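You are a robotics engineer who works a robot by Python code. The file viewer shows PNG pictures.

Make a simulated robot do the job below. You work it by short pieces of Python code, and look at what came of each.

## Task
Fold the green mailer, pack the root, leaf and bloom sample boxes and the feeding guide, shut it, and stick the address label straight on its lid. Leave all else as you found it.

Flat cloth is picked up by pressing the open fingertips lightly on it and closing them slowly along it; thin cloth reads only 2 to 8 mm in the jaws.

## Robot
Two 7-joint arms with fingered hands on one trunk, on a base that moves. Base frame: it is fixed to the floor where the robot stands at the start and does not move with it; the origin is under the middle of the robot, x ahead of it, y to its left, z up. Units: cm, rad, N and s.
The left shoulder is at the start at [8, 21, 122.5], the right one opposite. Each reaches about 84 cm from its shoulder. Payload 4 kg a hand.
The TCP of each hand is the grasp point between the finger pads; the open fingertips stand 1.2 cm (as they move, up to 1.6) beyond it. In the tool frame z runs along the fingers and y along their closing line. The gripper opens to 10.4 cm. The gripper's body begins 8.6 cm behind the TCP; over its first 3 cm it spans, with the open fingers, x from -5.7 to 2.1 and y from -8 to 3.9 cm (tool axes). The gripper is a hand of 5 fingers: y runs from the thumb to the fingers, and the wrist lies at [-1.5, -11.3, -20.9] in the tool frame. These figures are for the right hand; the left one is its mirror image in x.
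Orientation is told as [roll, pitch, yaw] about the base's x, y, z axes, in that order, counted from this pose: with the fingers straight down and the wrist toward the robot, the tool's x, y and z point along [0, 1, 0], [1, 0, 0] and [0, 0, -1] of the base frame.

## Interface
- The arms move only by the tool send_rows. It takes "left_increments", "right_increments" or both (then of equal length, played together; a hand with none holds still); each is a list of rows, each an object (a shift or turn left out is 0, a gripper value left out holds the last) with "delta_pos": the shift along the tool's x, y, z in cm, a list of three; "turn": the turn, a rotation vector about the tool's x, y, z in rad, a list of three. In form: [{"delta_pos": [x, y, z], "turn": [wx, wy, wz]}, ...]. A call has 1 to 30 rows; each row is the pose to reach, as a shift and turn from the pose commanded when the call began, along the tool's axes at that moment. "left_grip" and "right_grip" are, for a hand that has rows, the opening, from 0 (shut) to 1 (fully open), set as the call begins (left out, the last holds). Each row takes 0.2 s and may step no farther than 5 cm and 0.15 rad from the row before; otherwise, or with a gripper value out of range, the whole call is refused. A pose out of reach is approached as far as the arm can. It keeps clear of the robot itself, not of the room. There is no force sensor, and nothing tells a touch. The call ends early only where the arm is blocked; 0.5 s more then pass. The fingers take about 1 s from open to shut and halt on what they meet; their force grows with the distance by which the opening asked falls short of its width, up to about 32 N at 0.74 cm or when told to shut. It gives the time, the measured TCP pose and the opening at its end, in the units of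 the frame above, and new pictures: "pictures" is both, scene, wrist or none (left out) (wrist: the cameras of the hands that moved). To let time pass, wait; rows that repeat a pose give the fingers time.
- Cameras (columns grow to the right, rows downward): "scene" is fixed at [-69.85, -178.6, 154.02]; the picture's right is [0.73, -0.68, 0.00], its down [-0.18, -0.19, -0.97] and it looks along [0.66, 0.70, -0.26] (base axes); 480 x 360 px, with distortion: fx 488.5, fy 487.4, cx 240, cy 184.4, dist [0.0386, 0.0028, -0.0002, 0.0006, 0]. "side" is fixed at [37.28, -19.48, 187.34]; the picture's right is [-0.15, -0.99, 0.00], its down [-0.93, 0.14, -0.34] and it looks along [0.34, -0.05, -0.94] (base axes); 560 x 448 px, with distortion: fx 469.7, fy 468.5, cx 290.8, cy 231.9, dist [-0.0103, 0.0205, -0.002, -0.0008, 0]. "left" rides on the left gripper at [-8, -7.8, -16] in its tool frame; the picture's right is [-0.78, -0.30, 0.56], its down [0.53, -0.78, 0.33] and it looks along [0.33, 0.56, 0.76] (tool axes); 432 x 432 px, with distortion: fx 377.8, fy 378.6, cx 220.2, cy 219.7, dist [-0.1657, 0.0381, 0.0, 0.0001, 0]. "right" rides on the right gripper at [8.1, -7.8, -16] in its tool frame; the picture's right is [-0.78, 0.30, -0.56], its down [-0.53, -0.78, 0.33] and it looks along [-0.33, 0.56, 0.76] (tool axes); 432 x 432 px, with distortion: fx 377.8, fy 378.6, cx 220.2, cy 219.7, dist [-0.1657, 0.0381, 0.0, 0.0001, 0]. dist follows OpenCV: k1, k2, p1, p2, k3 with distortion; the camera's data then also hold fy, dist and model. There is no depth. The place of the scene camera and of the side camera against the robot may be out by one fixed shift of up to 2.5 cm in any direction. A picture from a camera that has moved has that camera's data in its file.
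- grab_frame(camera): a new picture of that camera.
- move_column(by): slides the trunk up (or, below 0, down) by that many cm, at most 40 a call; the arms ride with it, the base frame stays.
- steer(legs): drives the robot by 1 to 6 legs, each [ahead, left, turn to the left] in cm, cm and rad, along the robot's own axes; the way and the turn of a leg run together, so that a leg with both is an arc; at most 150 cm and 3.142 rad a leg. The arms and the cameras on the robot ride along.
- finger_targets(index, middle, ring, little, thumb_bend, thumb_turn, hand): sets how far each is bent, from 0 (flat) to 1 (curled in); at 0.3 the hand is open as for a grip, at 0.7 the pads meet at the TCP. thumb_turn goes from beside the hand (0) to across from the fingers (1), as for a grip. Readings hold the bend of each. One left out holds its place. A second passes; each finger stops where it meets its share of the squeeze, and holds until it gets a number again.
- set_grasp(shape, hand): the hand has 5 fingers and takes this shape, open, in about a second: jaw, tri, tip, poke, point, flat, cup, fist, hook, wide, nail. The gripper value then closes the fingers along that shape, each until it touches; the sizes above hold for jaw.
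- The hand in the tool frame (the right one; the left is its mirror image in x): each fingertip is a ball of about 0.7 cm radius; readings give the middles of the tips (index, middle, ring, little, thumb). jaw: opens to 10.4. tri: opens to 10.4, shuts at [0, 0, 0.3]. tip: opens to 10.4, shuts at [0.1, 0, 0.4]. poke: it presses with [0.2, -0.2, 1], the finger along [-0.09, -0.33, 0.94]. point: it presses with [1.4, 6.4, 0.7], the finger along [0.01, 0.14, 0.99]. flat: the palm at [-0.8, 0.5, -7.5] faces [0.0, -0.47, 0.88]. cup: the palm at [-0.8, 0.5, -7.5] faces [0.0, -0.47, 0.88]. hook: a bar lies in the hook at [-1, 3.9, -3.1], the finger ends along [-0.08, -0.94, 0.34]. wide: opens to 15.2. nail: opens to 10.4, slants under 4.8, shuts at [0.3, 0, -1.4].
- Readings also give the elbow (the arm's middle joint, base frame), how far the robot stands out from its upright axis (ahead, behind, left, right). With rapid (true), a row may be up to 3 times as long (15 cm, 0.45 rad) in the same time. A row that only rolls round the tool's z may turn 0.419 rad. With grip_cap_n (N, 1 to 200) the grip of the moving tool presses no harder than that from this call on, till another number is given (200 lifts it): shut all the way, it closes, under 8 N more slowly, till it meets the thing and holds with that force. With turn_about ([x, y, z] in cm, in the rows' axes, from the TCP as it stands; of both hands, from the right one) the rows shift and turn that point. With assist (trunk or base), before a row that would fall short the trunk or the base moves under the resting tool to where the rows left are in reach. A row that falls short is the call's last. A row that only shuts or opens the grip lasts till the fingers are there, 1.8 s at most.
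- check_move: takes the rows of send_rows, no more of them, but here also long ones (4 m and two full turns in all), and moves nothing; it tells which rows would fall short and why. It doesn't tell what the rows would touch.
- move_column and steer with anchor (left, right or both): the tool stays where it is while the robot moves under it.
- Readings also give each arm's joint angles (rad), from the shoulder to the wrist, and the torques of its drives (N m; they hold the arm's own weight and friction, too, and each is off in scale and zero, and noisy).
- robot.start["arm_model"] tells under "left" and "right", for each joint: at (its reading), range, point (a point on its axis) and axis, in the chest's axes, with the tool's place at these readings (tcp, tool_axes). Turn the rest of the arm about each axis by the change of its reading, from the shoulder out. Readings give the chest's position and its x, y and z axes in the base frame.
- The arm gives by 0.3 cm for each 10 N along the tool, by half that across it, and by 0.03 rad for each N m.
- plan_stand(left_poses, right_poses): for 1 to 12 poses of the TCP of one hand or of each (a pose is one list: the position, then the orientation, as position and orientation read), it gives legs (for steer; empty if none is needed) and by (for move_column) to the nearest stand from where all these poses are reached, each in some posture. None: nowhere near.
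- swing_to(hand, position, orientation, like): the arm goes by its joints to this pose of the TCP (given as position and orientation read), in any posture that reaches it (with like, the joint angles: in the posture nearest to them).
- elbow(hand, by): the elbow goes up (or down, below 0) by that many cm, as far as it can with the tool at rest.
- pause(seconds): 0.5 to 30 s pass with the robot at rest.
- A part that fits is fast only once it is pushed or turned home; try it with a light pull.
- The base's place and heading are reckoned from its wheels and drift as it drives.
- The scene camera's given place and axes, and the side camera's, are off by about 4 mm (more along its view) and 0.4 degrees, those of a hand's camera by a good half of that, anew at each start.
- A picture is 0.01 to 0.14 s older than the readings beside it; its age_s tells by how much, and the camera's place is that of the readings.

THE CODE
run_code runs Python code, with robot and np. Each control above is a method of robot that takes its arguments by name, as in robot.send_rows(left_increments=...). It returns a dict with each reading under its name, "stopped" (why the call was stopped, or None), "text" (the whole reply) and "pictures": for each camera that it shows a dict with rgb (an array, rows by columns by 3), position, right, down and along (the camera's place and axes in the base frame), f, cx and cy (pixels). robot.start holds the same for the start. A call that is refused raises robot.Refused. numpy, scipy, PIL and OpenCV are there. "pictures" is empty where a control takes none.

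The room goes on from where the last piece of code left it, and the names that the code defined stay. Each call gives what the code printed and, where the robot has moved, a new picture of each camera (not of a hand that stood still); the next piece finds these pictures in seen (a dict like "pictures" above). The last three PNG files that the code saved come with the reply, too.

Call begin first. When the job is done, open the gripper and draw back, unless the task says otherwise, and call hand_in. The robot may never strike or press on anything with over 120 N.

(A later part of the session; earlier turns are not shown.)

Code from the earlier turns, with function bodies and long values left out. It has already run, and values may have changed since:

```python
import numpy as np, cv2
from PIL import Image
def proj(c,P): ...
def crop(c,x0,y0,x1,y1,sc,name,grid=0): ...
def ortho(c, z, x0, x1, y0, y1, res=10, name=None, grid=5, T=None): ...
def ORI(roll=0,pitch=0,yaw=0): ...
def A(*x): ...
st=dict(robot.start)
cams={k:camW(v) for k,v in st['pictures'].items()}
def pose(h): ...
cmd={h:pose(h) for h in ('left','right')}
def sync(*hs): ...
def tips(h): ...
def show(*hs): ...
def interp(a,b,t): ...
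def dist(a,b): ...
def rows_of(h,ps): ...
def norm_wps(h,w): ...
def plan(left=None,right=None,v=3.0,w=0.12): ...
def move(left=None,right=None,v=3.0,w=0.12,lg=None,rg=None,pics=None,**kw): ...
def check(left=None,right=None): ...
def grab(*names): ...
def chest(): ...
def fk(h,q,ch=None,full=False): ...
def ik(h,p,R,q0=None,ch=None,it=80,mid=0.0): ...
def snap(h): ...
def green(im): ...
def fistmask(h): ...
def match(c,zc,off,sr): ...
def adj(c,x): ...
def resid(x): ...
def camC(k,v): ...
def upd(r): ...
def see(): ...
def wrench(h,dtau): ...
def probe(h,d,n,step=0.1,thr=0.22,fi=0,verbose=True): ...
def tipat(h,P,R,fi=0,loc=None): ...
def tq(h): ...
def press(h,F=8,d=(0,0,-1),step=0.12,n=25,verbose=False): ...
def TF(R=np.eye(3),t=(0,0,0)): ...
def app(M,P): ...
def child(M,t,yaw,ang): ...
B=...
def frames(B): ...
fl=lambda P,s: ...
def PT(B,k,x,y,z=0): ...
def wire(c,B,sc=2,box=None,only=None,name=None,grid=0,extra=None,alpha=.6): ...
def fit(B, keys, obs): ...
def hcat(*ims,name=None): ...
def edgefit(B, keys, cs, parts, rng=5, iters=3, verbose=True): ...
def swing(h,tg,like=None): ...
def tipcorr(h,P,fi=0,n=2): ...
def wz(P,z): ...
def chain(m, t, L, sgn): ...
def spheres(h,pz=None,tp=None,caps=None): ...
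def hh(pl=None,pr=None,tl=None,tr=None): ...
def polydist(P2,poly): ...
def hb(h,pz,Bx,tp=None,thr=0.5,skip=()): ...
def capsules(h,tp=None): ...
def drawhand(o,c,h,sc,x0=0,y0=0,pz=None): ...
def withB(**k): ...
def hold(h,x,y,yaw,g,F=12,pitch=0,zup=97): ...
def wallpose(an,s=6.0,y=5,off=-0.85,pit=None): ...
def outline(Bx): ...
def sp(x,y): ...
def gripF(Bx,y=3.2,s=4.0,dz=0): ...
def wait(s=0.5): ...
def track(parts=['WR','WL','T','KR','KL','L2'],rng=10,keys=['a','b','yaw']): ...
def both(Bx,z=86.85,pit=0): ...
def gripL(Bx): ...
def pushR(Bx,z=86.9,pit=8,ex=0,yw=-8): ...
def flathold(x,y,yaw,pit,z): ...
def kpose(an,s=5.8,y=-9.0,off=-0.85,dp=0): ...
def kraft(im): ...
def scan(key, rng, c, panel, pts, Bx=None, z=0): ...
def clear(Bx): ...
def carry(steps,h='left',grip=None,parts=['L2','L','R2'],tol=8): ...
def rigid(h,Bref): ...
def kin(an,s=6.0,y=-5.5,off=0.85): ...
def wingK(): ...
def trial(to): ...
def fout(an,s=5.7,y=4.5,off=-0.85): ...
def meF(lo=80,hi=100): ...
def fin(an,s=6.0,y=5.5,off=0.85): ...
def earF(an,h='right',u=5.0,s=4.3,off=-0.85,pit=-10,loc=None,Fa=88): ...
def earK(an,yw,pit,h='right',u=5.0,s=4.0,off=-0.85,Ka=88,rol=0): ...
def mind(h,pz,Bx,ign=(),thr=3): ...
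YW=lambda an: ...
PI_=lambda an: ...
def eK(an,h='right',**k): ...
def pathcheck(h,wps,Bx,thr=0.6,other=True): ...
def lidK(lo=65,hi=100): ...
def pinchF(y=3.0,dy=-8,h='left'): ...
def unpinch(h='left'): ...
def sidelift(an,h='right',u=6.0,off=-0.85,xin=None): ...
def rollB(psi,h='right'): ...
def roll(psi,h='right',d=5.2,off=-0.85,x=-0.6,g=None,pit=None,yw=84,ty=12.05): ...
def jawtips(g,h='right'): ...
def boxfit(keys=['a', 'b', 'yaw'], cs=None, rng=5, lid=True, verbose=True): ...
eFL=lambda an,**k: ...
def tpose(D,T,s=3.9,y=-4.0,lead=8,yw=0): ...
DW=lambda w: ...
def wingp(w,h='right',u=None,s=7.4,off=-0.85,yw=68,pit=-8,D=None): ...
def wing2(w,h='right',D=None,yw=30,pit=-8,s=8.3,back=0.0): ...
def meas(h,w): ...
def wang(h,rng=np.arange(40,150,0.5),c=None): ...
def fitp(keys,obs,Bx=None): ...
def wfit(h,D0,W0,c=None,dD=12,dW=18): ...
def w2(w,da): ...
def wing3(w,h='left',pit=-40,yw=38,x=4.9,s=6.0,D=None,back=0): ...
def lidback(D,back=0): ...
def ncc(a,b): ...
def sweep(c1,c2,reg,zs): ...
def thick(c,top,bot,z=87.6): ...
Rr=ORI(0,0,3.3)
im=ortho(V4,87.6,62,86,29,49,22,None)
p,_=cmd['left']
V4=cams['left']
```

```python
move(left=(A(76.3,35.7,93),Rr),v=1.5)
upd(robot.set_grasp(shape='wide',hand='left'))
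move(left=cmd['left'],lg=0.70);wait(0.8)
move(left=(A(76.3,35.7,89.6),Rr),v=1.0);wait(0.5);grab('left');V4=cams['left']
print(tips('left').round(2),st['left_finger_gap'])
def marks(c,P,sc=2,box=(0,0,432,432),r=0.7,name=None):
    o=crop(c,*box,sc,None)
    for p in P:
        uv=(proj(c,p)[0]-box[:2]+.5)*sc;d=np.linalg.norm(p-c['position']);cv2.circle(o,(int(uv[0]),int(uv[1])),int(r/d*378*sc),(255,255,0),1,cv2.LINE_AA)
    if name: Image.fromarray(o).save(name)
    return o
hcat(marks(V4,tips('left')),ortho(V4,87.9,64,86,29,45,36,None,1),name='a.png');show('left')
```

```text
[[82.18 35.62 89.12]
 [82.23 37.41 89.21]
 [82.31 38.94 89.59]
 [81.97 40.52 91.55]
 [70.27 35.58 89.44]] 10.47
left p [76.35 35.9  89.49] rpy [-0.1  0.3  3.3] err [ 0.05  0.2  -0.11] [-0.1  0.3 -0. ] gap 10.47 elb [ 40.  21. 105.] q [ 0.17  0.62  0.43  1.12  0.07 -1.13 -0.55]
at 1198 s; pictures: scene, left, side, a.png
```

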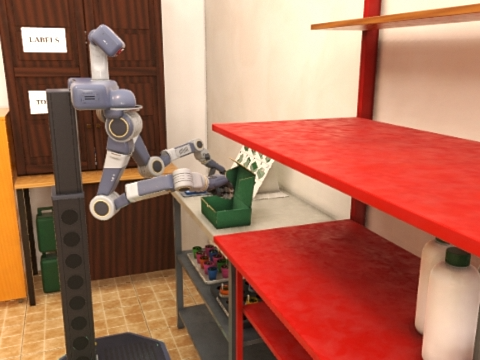

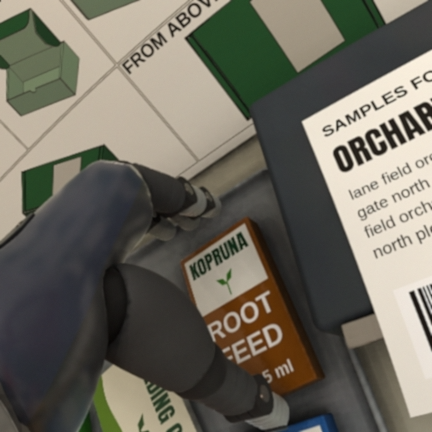

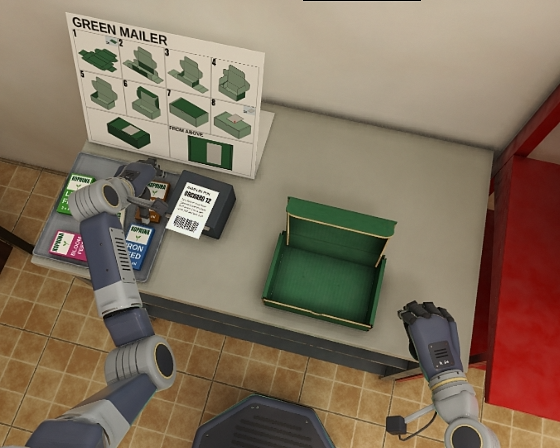

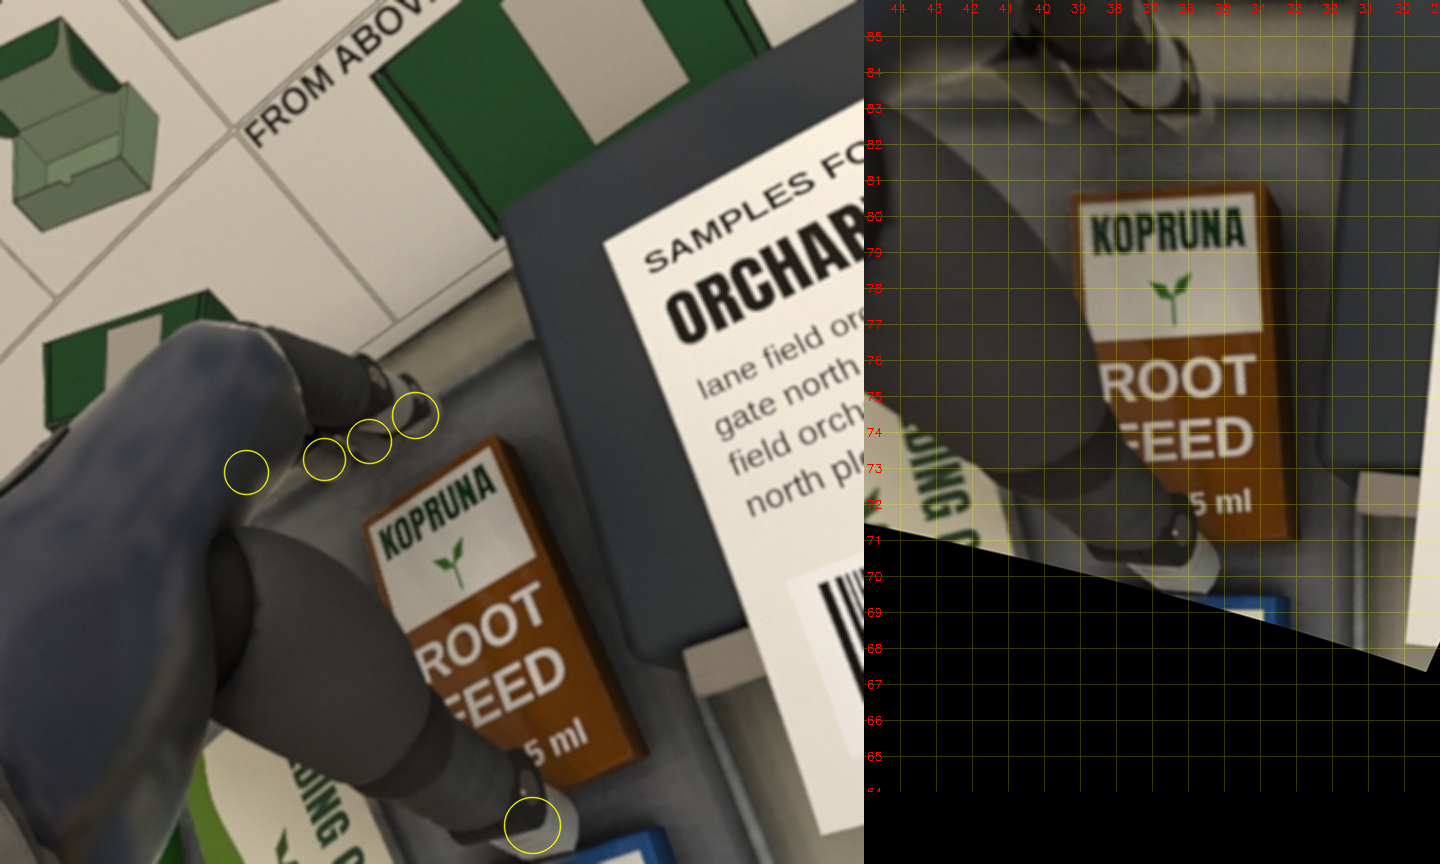

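```python
Rr=ORI(0,-1.2,3.3)
move(left=(A(76.35,35.25,89.3),Rr),v=0.5)
for z in (88.6,88.2,87.9,87.75):
    move(left=(A(76.35,35.25,z),Rr),v=0.4);print(z,pose('left')[0],tips('left')[:,2].round(2),tips('left')[[0,4],0].round(2))
move(left=cmd['left'],lg=0.0,grip_cap_n=10);wait(0.6);print(st['left_finger_gap'],tips('left').round(2))
move(left=(cmd['left'][0]+A(0,0,3),Rr),v=0.6,pics='wrist');grab('side');print(st['left_finger_gap'],np.array(st['left_fingertips']).round(2))
hcat(crop(cams['left'],0,0,432,432,1.6,None),crop(cams['side'],40,130,240,300,4,None),name='a.png');
```

```text
88.6 [76.47 35.35 88.52] [88.25 88.35 88.73 90.69 88.26] [82.3  70.41]
88.2 [76.3  35.26 88.09] [87.82 87.92 88.3  90.26 87.95] [82.13 70.22]
87.9 [76.36 35.17 87.8 ] [87.53 87.63 88.01 89.97 87.66] [82.19 70.27]
87.75 [76.3  35.37 87.66] [87.39 87.49 87.87 89.83 87.52] [82.13 70.21]
9.42 [[81.62 34.96 87.4 ]
 [81.44 36.6  87.44]
 [81.35 38.38 87.82]
 [80.96 39.74 89.35]
 [70.47 34.81 87.56]]
9.45 [[-0.56  5.33  0.44]
 [ 1.09  5.25  0.4 ]
 [ 2.87  5.26  0.03]
 [ 4.25  4.97 -1.51]
 [-0.06 -5.81  0.17]]
at 1204 s; pictures: scene, left, side, a.png
```

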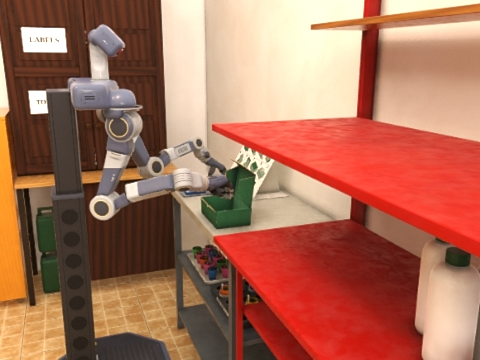

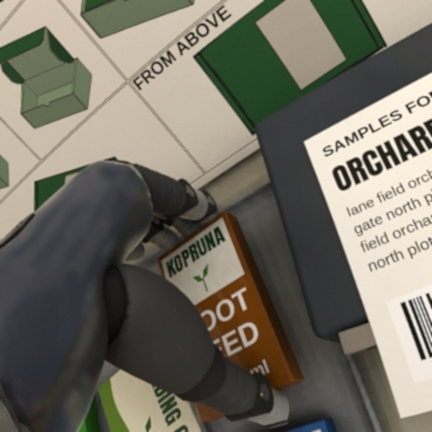

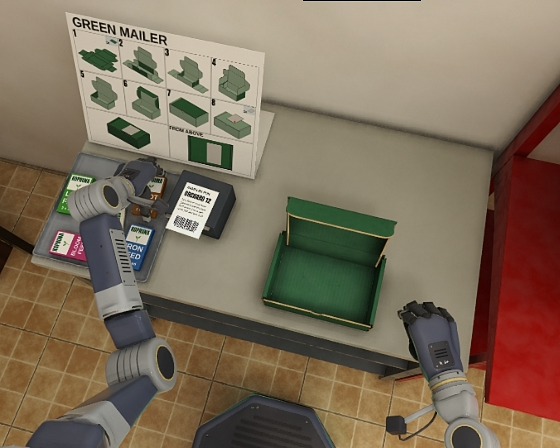

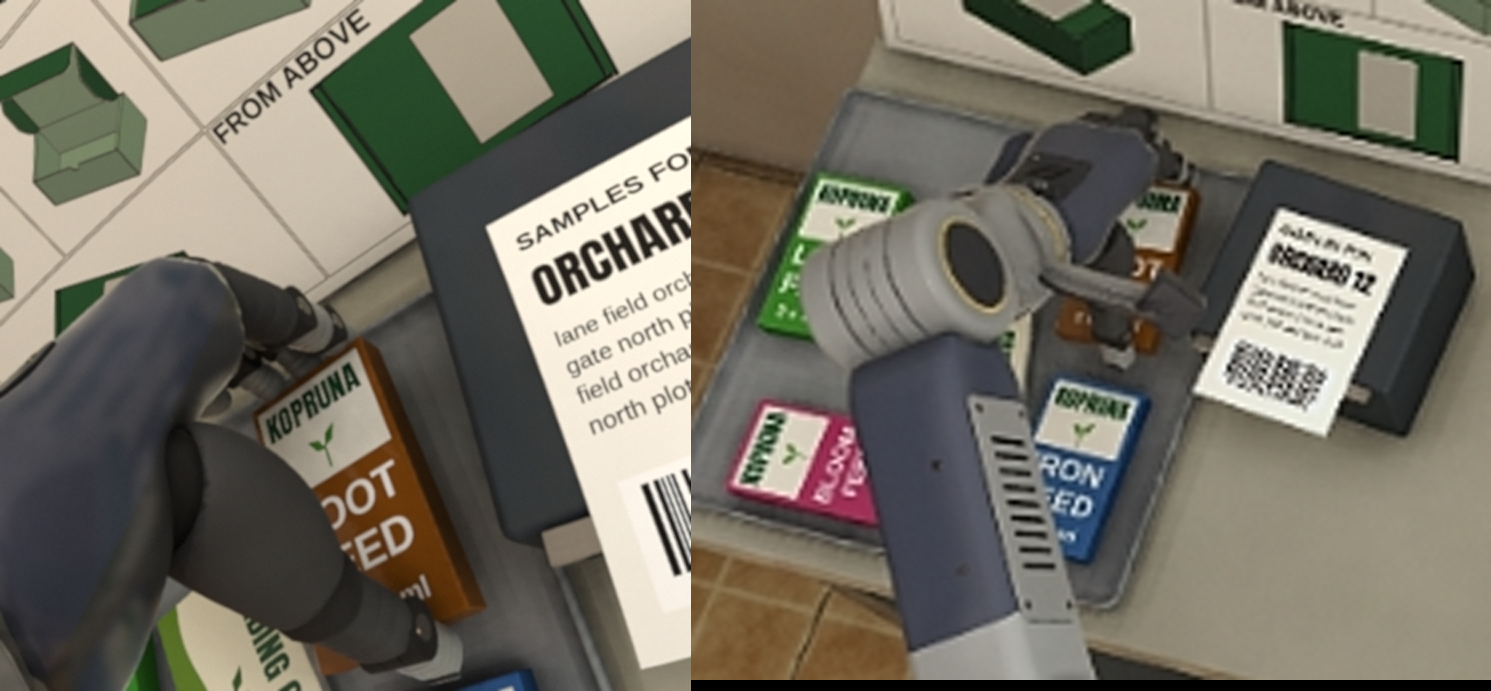

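```python
Rp=ORI(0,-1.2,-91)
wl=[(A(75.5,36,98.5),Rr),(A(63,30,99),ORI(0,-1.2,-15)),(A(60.5,8,99),ORI(0,-1.2,-65)),(A(62.3,-6.5,97.5),Rp)]
if pathcheck('left',wl,B,thr=1):
    move(left=wl,v=2.5,w=0.09,pics='wrist');grab('side','right')
    print(st['left_finger_gap'])
    b_=withB(); edgefit(b_,['a','b','yaw'],[cams['left'],cams['right']],['F','L','R'],6,3)
    hcat(wire(cams['left'],B,1.5),wire(cams['right'],B,1.5),name='a.png');show()
```

```text
left hits {} hands (6.5, 'f10', 'f01')
every row is in reach
9.26
{'a': 65.63, 'b': -6.46, 'yaw': -0.63} n 88 med 0.33
left p [62.32 -6.48 97.42] rpy [  0.   -1.  -91.1] err [ 0.02  0.02 -0.08] [ 0.2 -0.  -0.1] gap 9.26 elb [ 38.  14. 104.] q [-0.34  0.6   0.03  1.37  0.62 -1.71 -1.1 ]
right p [ 60.23 -22.07 100.83] rpy [  0.1 -34.8  25. ] err [ 0.05 -0.17 -0.18] [0.1 0.2 0. ] gap 0.0 elb [ 16. -19. 101.] q [ 0.47 -0.22  0.    2.06  1.03 -1.07 -1.05]
at 1211 s; pictures: scene, left, side, a.png
```

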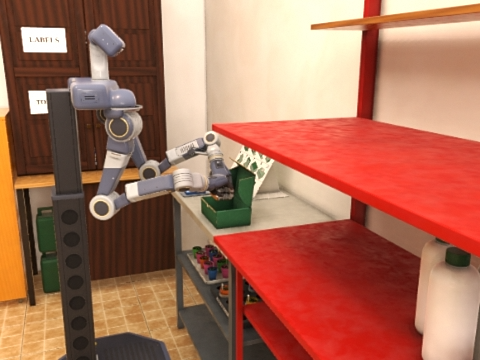

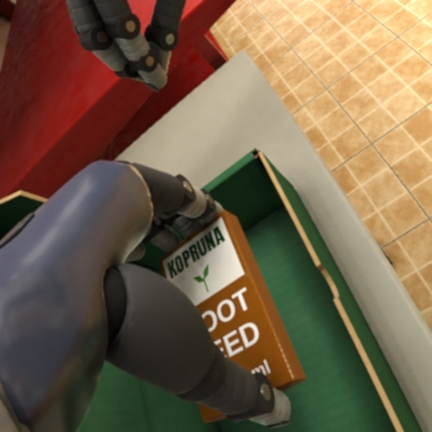

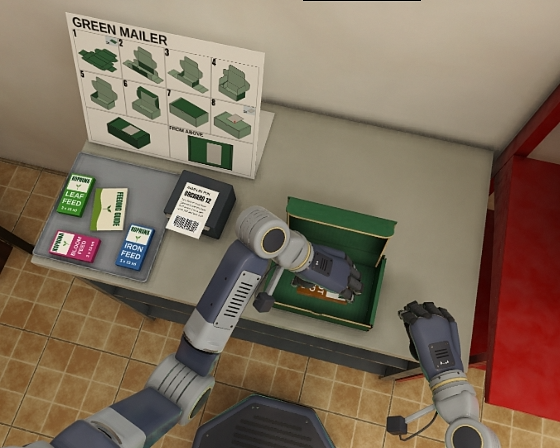

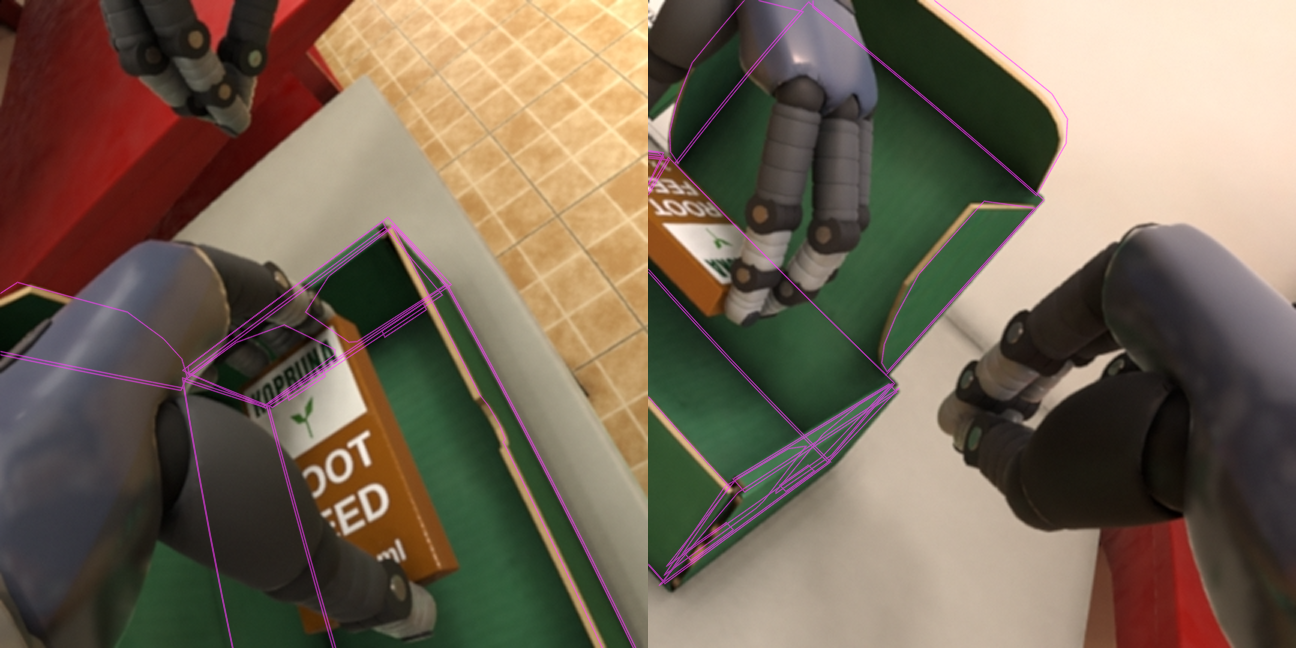

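```python
B.update(a=65.6,b=-6.35,yaw=-0.9)
print(hb('left',(A(62.5,-6.55,87.55),Rp),B,thr=1))
move(left=(A(62.5,-6.55,89.2),Rp),v=1.5)
for z in (88.2,87.8,87.55):
    move(left=(A(62.5,-6.55,z),Rp),v=0.4);print(z,pose('left')[0],tips('left')[:,2].round(2))
move(left=cmd['left'],lg=0.72);wait(0.7);print(st['left_finger_gap'])
move(left=(A(62.3,-6.55,97.5),Rp),v=1.2,pics='wrist');grab('side','right')
hcat(wire(cams['left'],B,1.5),wire(cams['side'],B,3,(230,170,450,340)),name='a.png');
```

```text
{'base:f02': 0.1, 'base:f12': 0.2, 'base:f22': 0.5, 'base:t2': -0.0, 'WL:wrist': 0.4}
88.2 [62.47 -6.58 87.98] [87.72 87.72 87.99 89.57 87.63]
87.8 [62.48 -6.49 87.72] [87.46 87.45 87.72 89.31 87.37]
87.55 [62.46 -6.39 87.59] [87.33 87.33 87.59 89.18 87.24]
10.69
at 1218 s; pictures: scene, left, side, a.png
```

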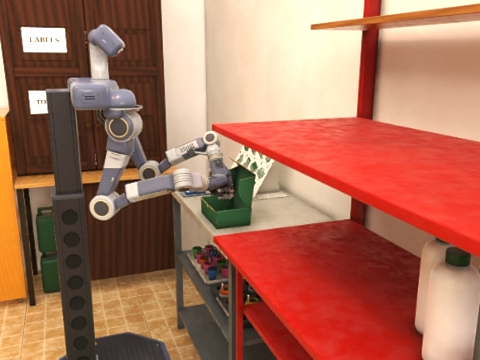

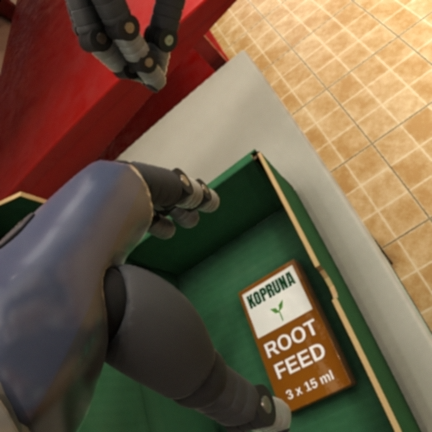

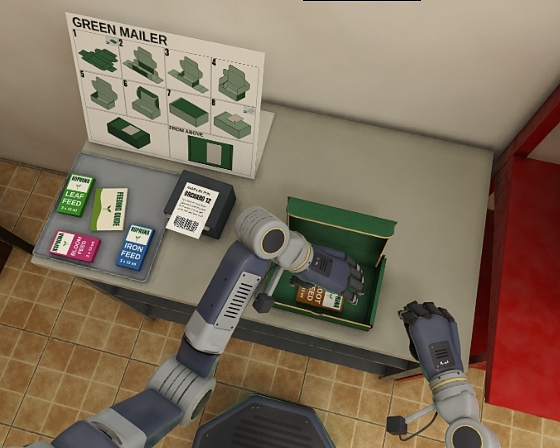

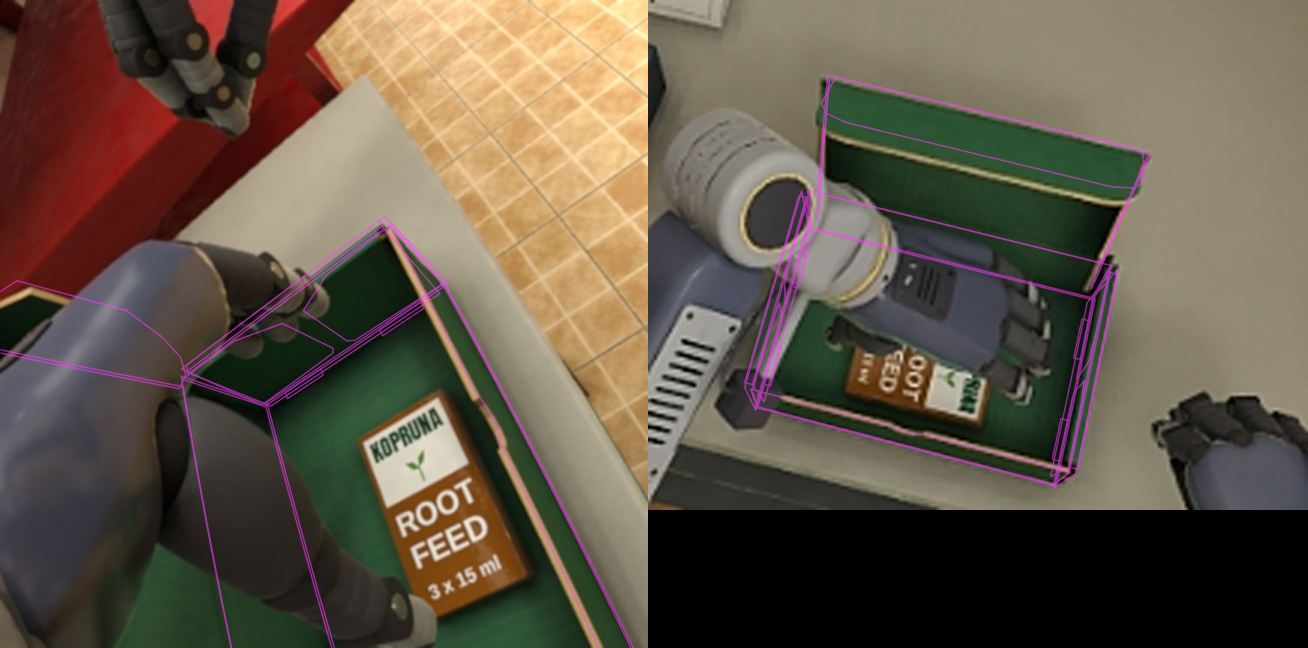

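```python
Vroot=cams['left']
Rr=ORI(0,-1.2,2.3)
wl=[(A(60.5,8,99),ORI(0,-1.2,-65)),(A(63,30,99.5),ORI(0,-1.2,-15)),(A(72,52,97),Rr),(A(73.1,53.2,90.2),Rr)]
if pathcheck('left',wl,B,thr=1):
    move(left=wl[:3],v=3.5,lg=0.74);move(left=wl[3],v=1.5);wait(0.5);grab('left');V4=cams['left']
    print(tips('left').round(2),st['left_finger_gap'])
    hcat(marks(V4,tips('left')),ortho(V4,87.9,62,84,44,60,36,None,1),name='a.png');show('left')
```

```text
left hits {} hands (7.8, 'f01', 'f01')
every row is in reach
[[79.36 52.92 90.32]
 [79.51 54.67 90.1 ]
 [79.47 56.26 90.47]
 [79.02 57.81 92.48]
 [66.81 53.05 90.1 ]] 11.22
left p [73.17 53.27 90.16] rpy [ 0.1 -1.2  2.2] err [ 0.07  0.07 -0.04] [ 0.1 -0.  -0.1] gap 11.22 elb [ 43.  30. 110.] q [ 0.59  0.89  0.48  0.71  0.17 -1.12 -0.99]
at 1225 s; pictures: scene, left, side, a.png
```

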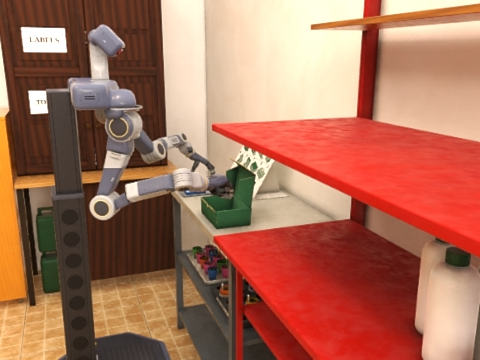

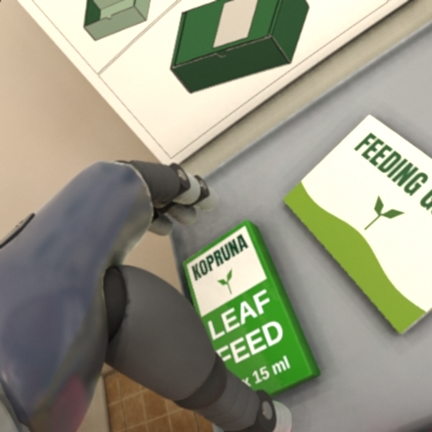

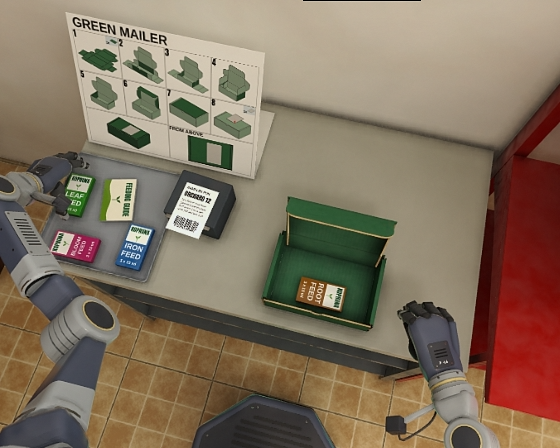

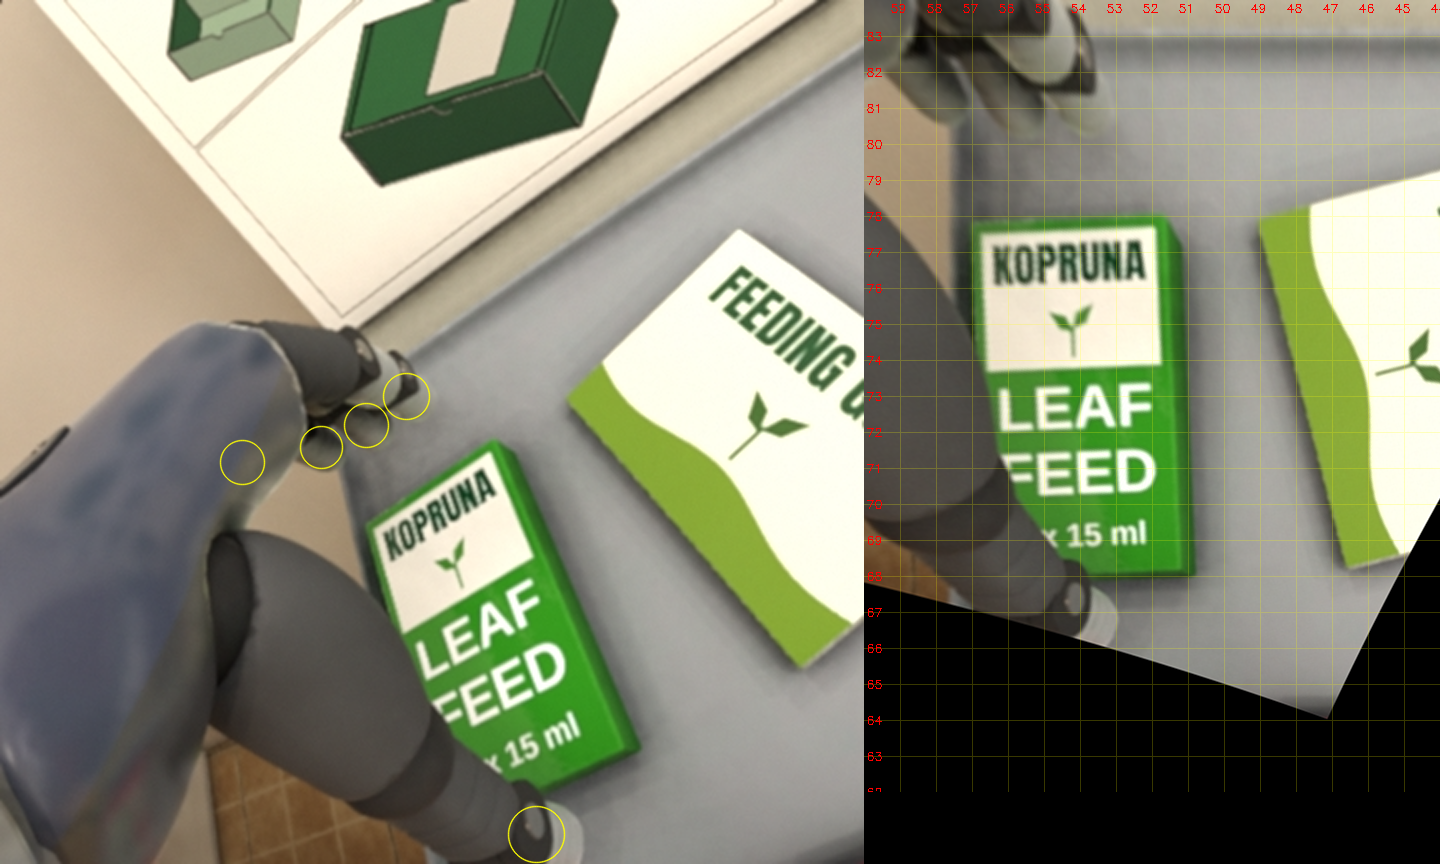

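```python
for z in (88.6,88.1,87.75):
    move(left=(A(73.05,53.15,z),Rr),v=0.6);print(z,pose('left')[0],tips('left')[:,2].round(2),tips('left')[[0,4],0].round(2))
move(left=cmd['left'],lg=0.0,grip_cap_n=10);wait(0.6);print(st['left_finger_gap'],tips('left').round(2))
move(left=(cmd['left'][0]+A(0,0,3),Rr),v=0.6,pics='wrist');grab('side');print(st['left_finger_gap'],np.array(st['left_fingertips']).round(2))
hcat(crop(cams['left'],0,0,432,432,1.6,None),crop(cams['side'],20,130,220,300,4,None),name='a.png');
```

```text
88.6 [73.05 53.18 88.51] [88.67 88.45 88.82 90.83 88.45] [79.23 66.69]
88.1 [73.07 53.23 88.12] [88.28 88.06 88.43 90.44 88.06] [79.25 66.71]
87.75 [73.08 53.25 87.67] [87.83 87.6  87.97 89.99 87.61] [79.27 66.73]
9.46 [[78.68 52.94 87.63]
 [78.46 54.61 87.63]
 [78.39 56.25 87.94]
 [77.68 57.75 89.41]
 [67.43 53.1  87.61]]
9.45 [[-0.61  5.52  0.36]
 [ 1.07  5.37  0.36]
 [ 2.71  5.36  0.05]
 [ 4.24  4.74 -1.43]
 [-0.06 -5.74  0.17]]
at 1232 s; pictures: scene, left, side, a.png
```

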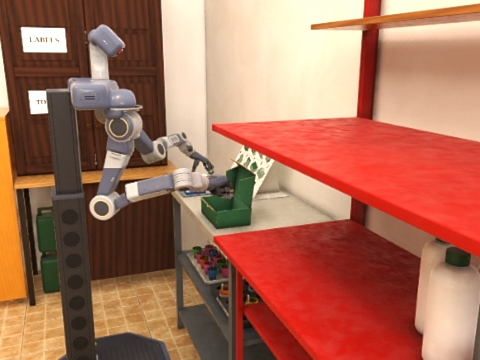

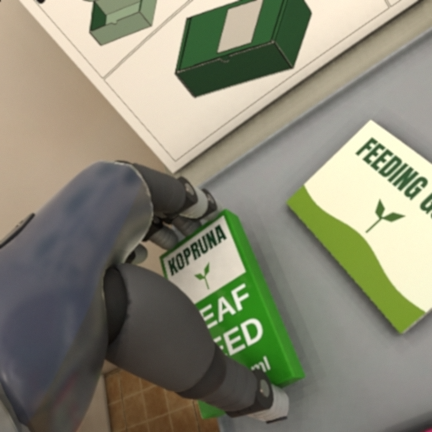

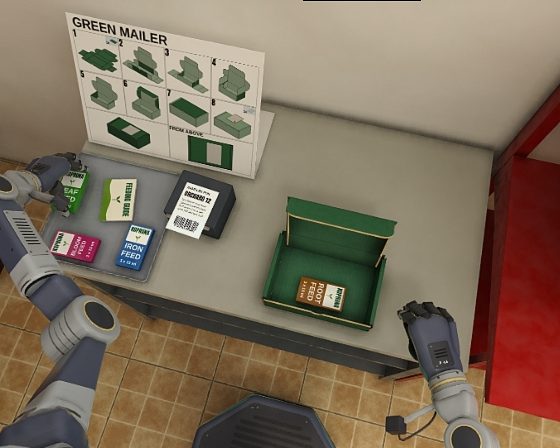

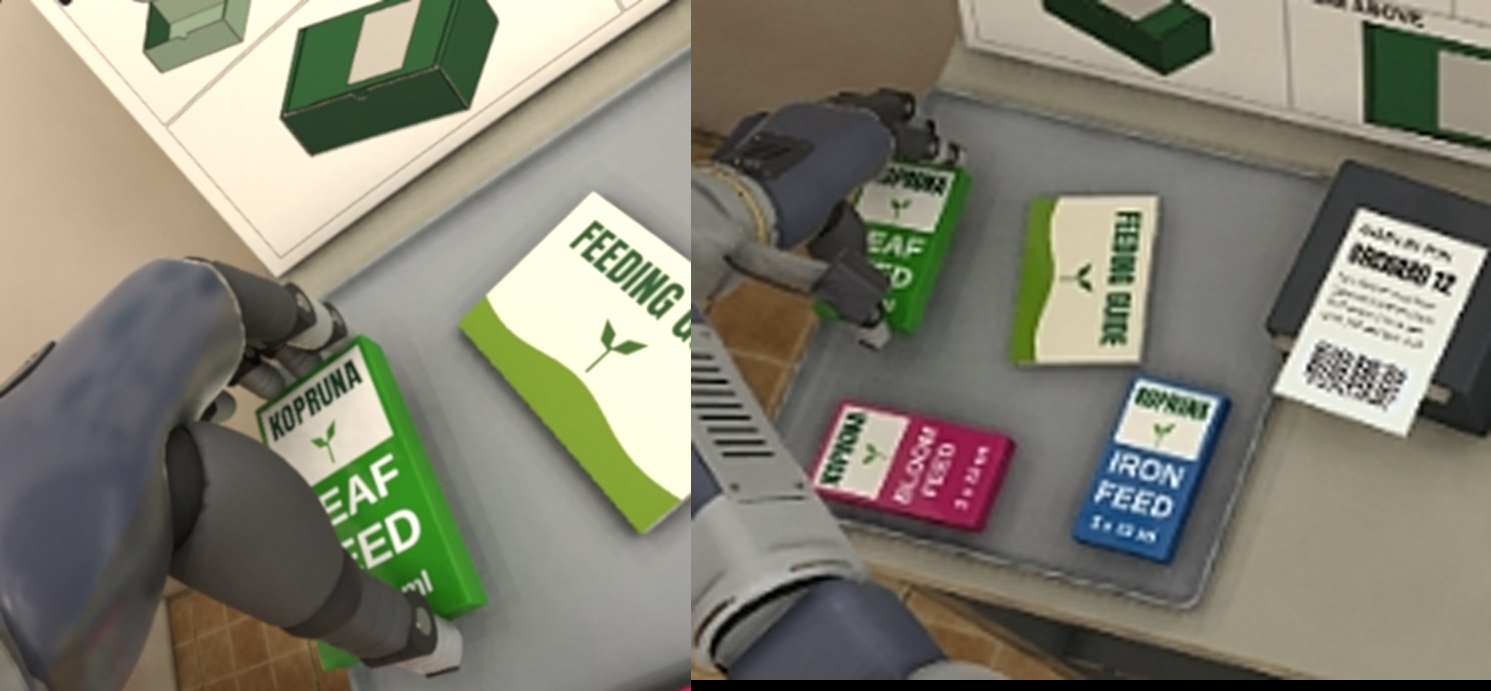

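```python
def carry_in(z,first):
    wl=first+[(A(63,30,99.5),ORI(0,-1.2,-20)),(A(60.5,8,99),ORI(0,-1.2,-65)),(A(62.3,-6.5,97.5),Rp)]
    if not pathcheck('left',wl,B,thr=1): return False
    move(left=wl,v=2.5,w=0.09,pics='wrist');print(st['left_finger_gap'])
    return True
def put(z,g=0.72):
    move(left=(A(62.5,-6.55,z+1.6),Rp),v=1.5)
    for dz in (0.6,0.25,0):
        move(left=(A(62.5,-6.55,z+dz),Rp),v=0.4);print(z+dz,pose('left')[0],tips('left')[:,2].round(2))
    move(left=cmd['left'],lg=g);wait(0.7);print(st['left_finger_gap'])
    move(left=(A(62.3,-6.55,97.5),Rp),v=1.2,pics='wrist');grab('side')
if carry_in(88.85,[(A(72,52,97),Rr)]) and st['left_finger_gap']>8.8:
    im=crop(cams['left'],0,0,432,432,1.3,None)
    put(88.85)
    hcat(im,wire(cams['left'],B,1.3),wire(cams['side'],B,3,(230,170,450,340)),name='a.png');
```

```text
left hits {} hands (6.3, 'f10', 'f01')
every row is in reach
9.43
89.44999999999999 [62.56 -6.51 89.32] [88.96 89.09 89.38 90.87 89.06]
89.1 [62.56 -6.52 89.13] [88.8  88.94 89.23 90.73 88.82]
88.85 [62.57 -6.52 89.1 ] [88.78 88.93 89.22 90.73 88.77]
10.62
at 1246 s; pictures: scene, left, side, a.png
```

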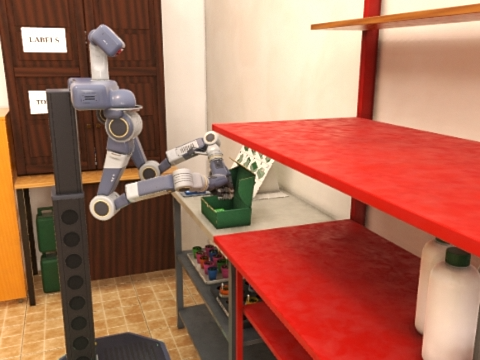

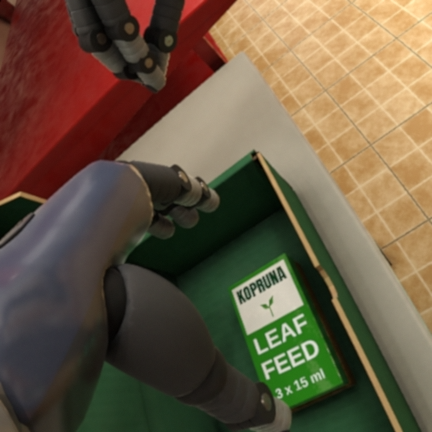

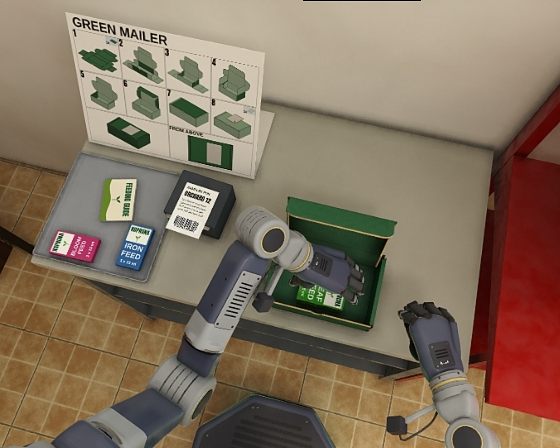

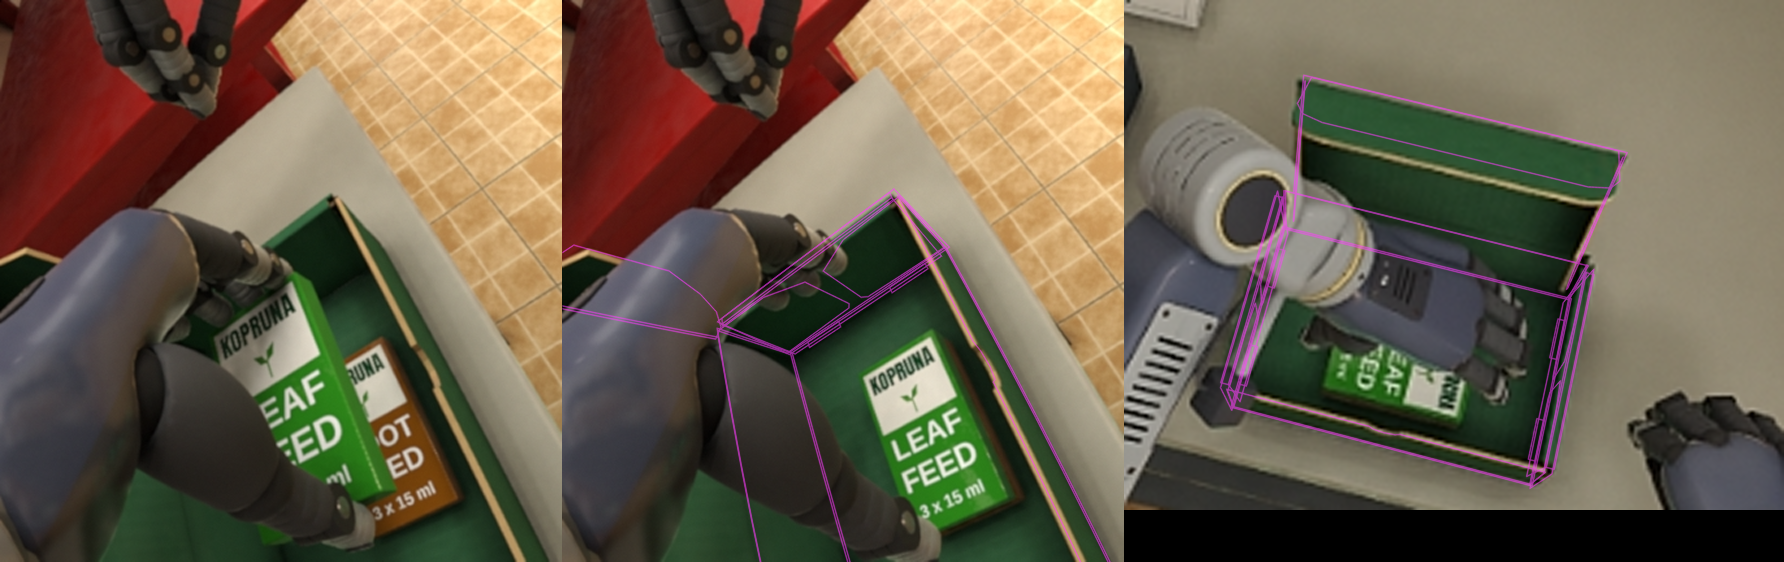

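```python
move(left=[(A(60.5,8,99),ORI(0,-1.2,-70)),(A(59,28,98),ORI(0,-1.2,-70))],v=3.5,lg=0.74)
upd(robot.move_column(by=-9,anchor='both'));sync();show()
Rr=ORI(0,-1.2,-89)
wl=[(A(59.5,44,94),ORI(0,-1.2,-85)),(A(60.2,49.6,90.2),Rr),(A(60.2,49.6,87.7),Rr)]
if pathcheck('left',wl,B,thr=1):
    move(left=wl[:1],v=2.5);move(left=wl[1],v=1.5);wait(0.5);grab('left');V4=cams['left']
    print(tips('left').round(2),st['left_finger_gap'])
    hcat(marks(V4,tips('left')),ortho(V4,87.9,54,70,38,60,36,None,1),name='a.png');show('left')
```

```text
left p [59.15 28.2  97.98] rpy [ -0.1  -1.1 -70.2] err [0. 0. 0.] [0. 0. 0.] gap 11.36 elb [34. 36. 99.] q [ 0.97  0.77 -0.56  1.61  1.23 -2.01 -1.04]
right p [ 60.13 -21.95 101.  ] rpy [ -0.1 -34.8  25.1] err [0. 0. 0.] [0. 0. 0.] gap 0.0 elb [ 22. -22.  91.] q [ 0.46 -0.02  0.01  2.25  0.9  -1.3  -0.7 ]
left hits {} hands (42.0, 'f01', 'f01')
every row is in reach
[[59.36 43.25 90.32]
 [61.18 43.12 90.04]
 [62.82 43.11 90.48]
 [64.33 43.6  92.43]
 [59.93 55.81 90.17]] 11.36
left p [59.96 49.5  90.17] rpy [  0.   -1.  -88.9] err [-0.24 -0.1  -0.03] [0.2 0.  0.1] gap 11.36 elb [ 36.  44. 111.] q [ 1.06  1.25 -0.99  0.49  1.48 -1.92 -2.12]
at 1255 s; pictures: scene, left, side, a.png
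```

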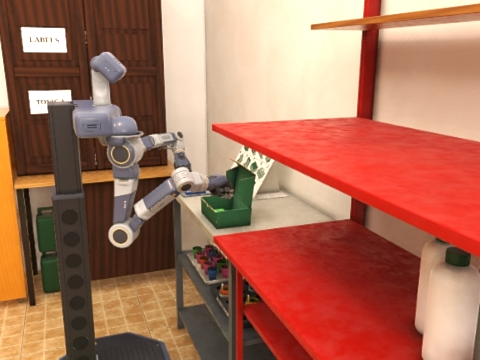

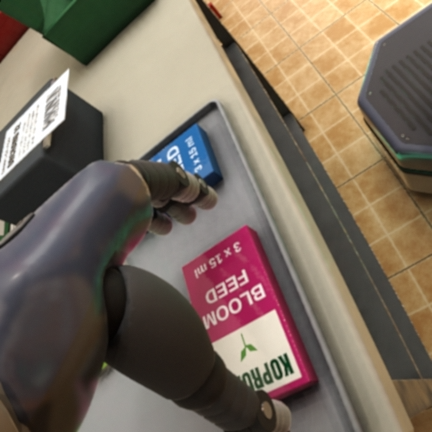

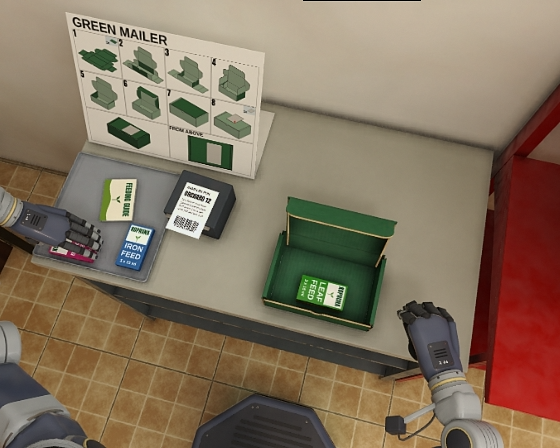

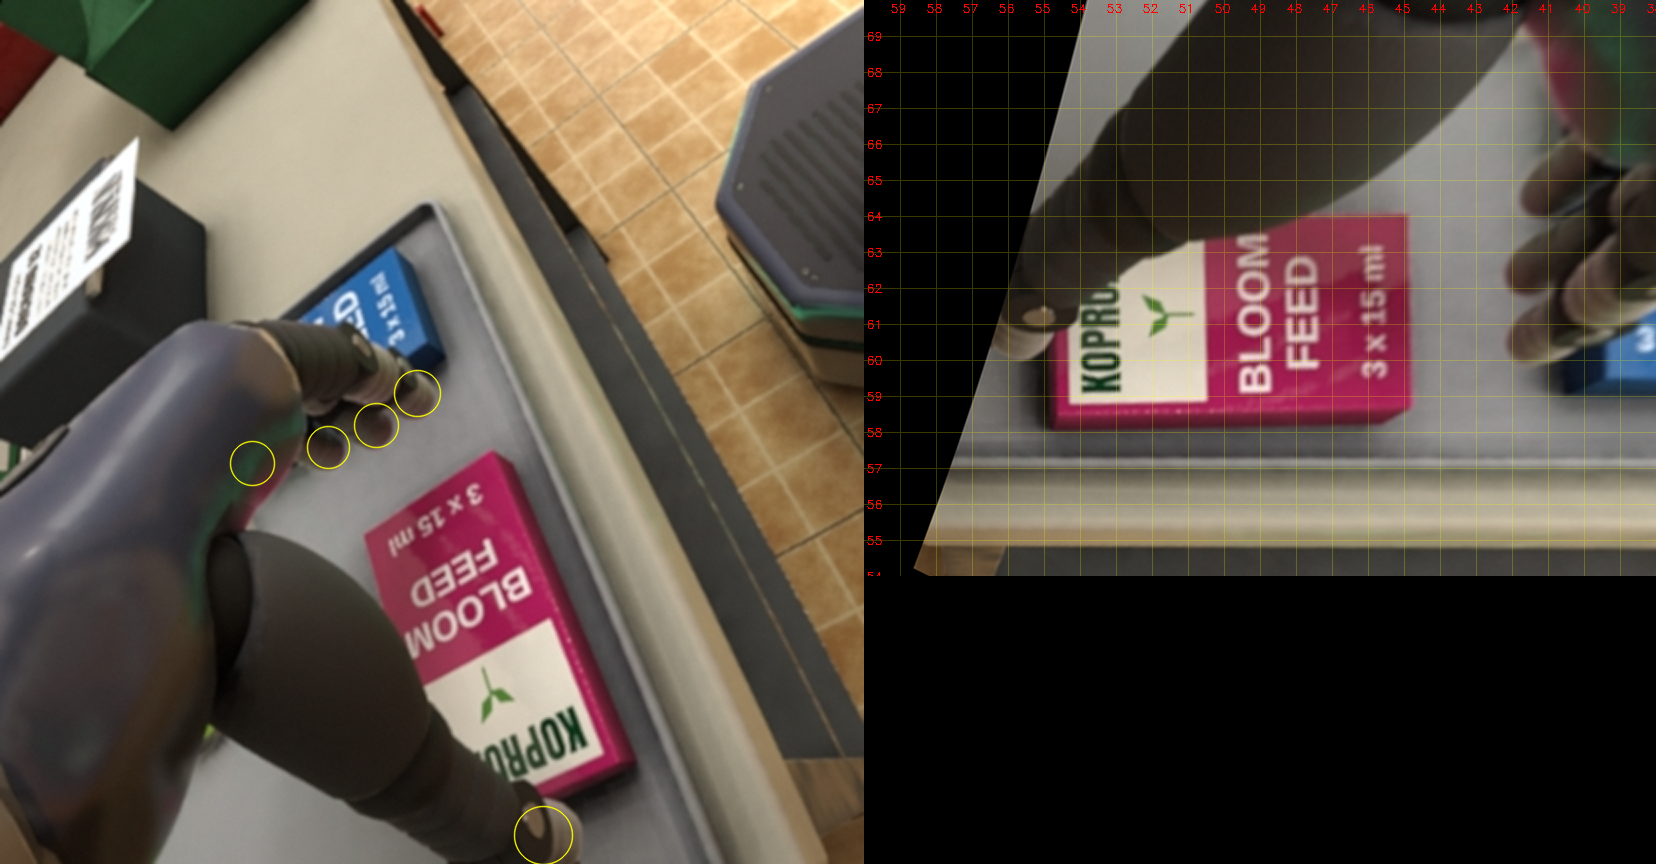

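```python
Vlab0=V4
for z in (88.6,88.1,87.75):
    move(left=(A(60.45,49.8,z),Rr),v=0.6);print(z,pose('left')[0],tips('left')[:,2].round(2),tips('left')[[0,4],1].round(2))
move(left=cmd['left'],lg=0.0,grip_cap_n=10);wait(0.6);print(st['left_finger_gap'],tips('left').round(2))
move(left=(cmd['left'][0]+A(0,0,3),Rr),v=0.6,pics='wrist');grab('side');print(st['left_finger_gap'],np.array(st['left_fingertips']).round(2))
im=hcat(crop(cams['left'],0,0,432,432,1.6,None),crop(cams['side'],20,130,220,300,4,None),name='a.png')
if st['left_finger_gap']>8.8:
    move(left=[(A(59.5,44,95),ORI(0,-1.2,-80)),(A(59,33,97),ORI(0,-1.2,-65))],v=2,w=0.08)
    upd(robot.move_column(by=9,anchor='both'));sync();show()
```

```text
88.6 [60.29 49.67 88.56] [88.71 88.43 88.87 90.82 88.56] [43.42 55.98]
88.1 [60.28 49.73 88.09] [88.24 87.96 88.4  90.35 88.09] [43.48 56.04]
87.75 [60.42 49.75 87.62] [87.77 87.49 87.93 89.88 87.62] [43.5  56.05]
9.95 [[59.71 44.29 87.62]
 [61.38 44.45 87.64]
 [63.   44.38 88.03]
 [64.51 44.9  89.47]
 [60.06 55.46 87.8 ]]
9.37 [[-0.63  5.32  0.46]
 [ 1.1   5.27  0.39]
 [ 2.75  5.3   0.05]
 [ 4.23  4.79 -1.4 ]
 [-0.16 -5.84  0.2 ]]
left p [58.95 32.9  96.83] rpy [ -0.1  -1.4 -65. ] err [0. 0. 0.] [0. 0. 0.] gap 9.37 elb [ 26.  40. 110.] q [ 1.38  0.83 -1.15  1.45  1.41 -1.59 -1.23]
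right p [ 60.16 -21.95 100.76] rpy [  0.1 -34.8  25.1] err [0. 0. 0.] [0. 0. 0.] gap 0.0 elb [ 16. -19. 101.] q [ 0.47 -0.22  0.01  2.06  1.03 -1.07 -1.05]
at 1265 s; pictures: scene, left, side, a.png
```

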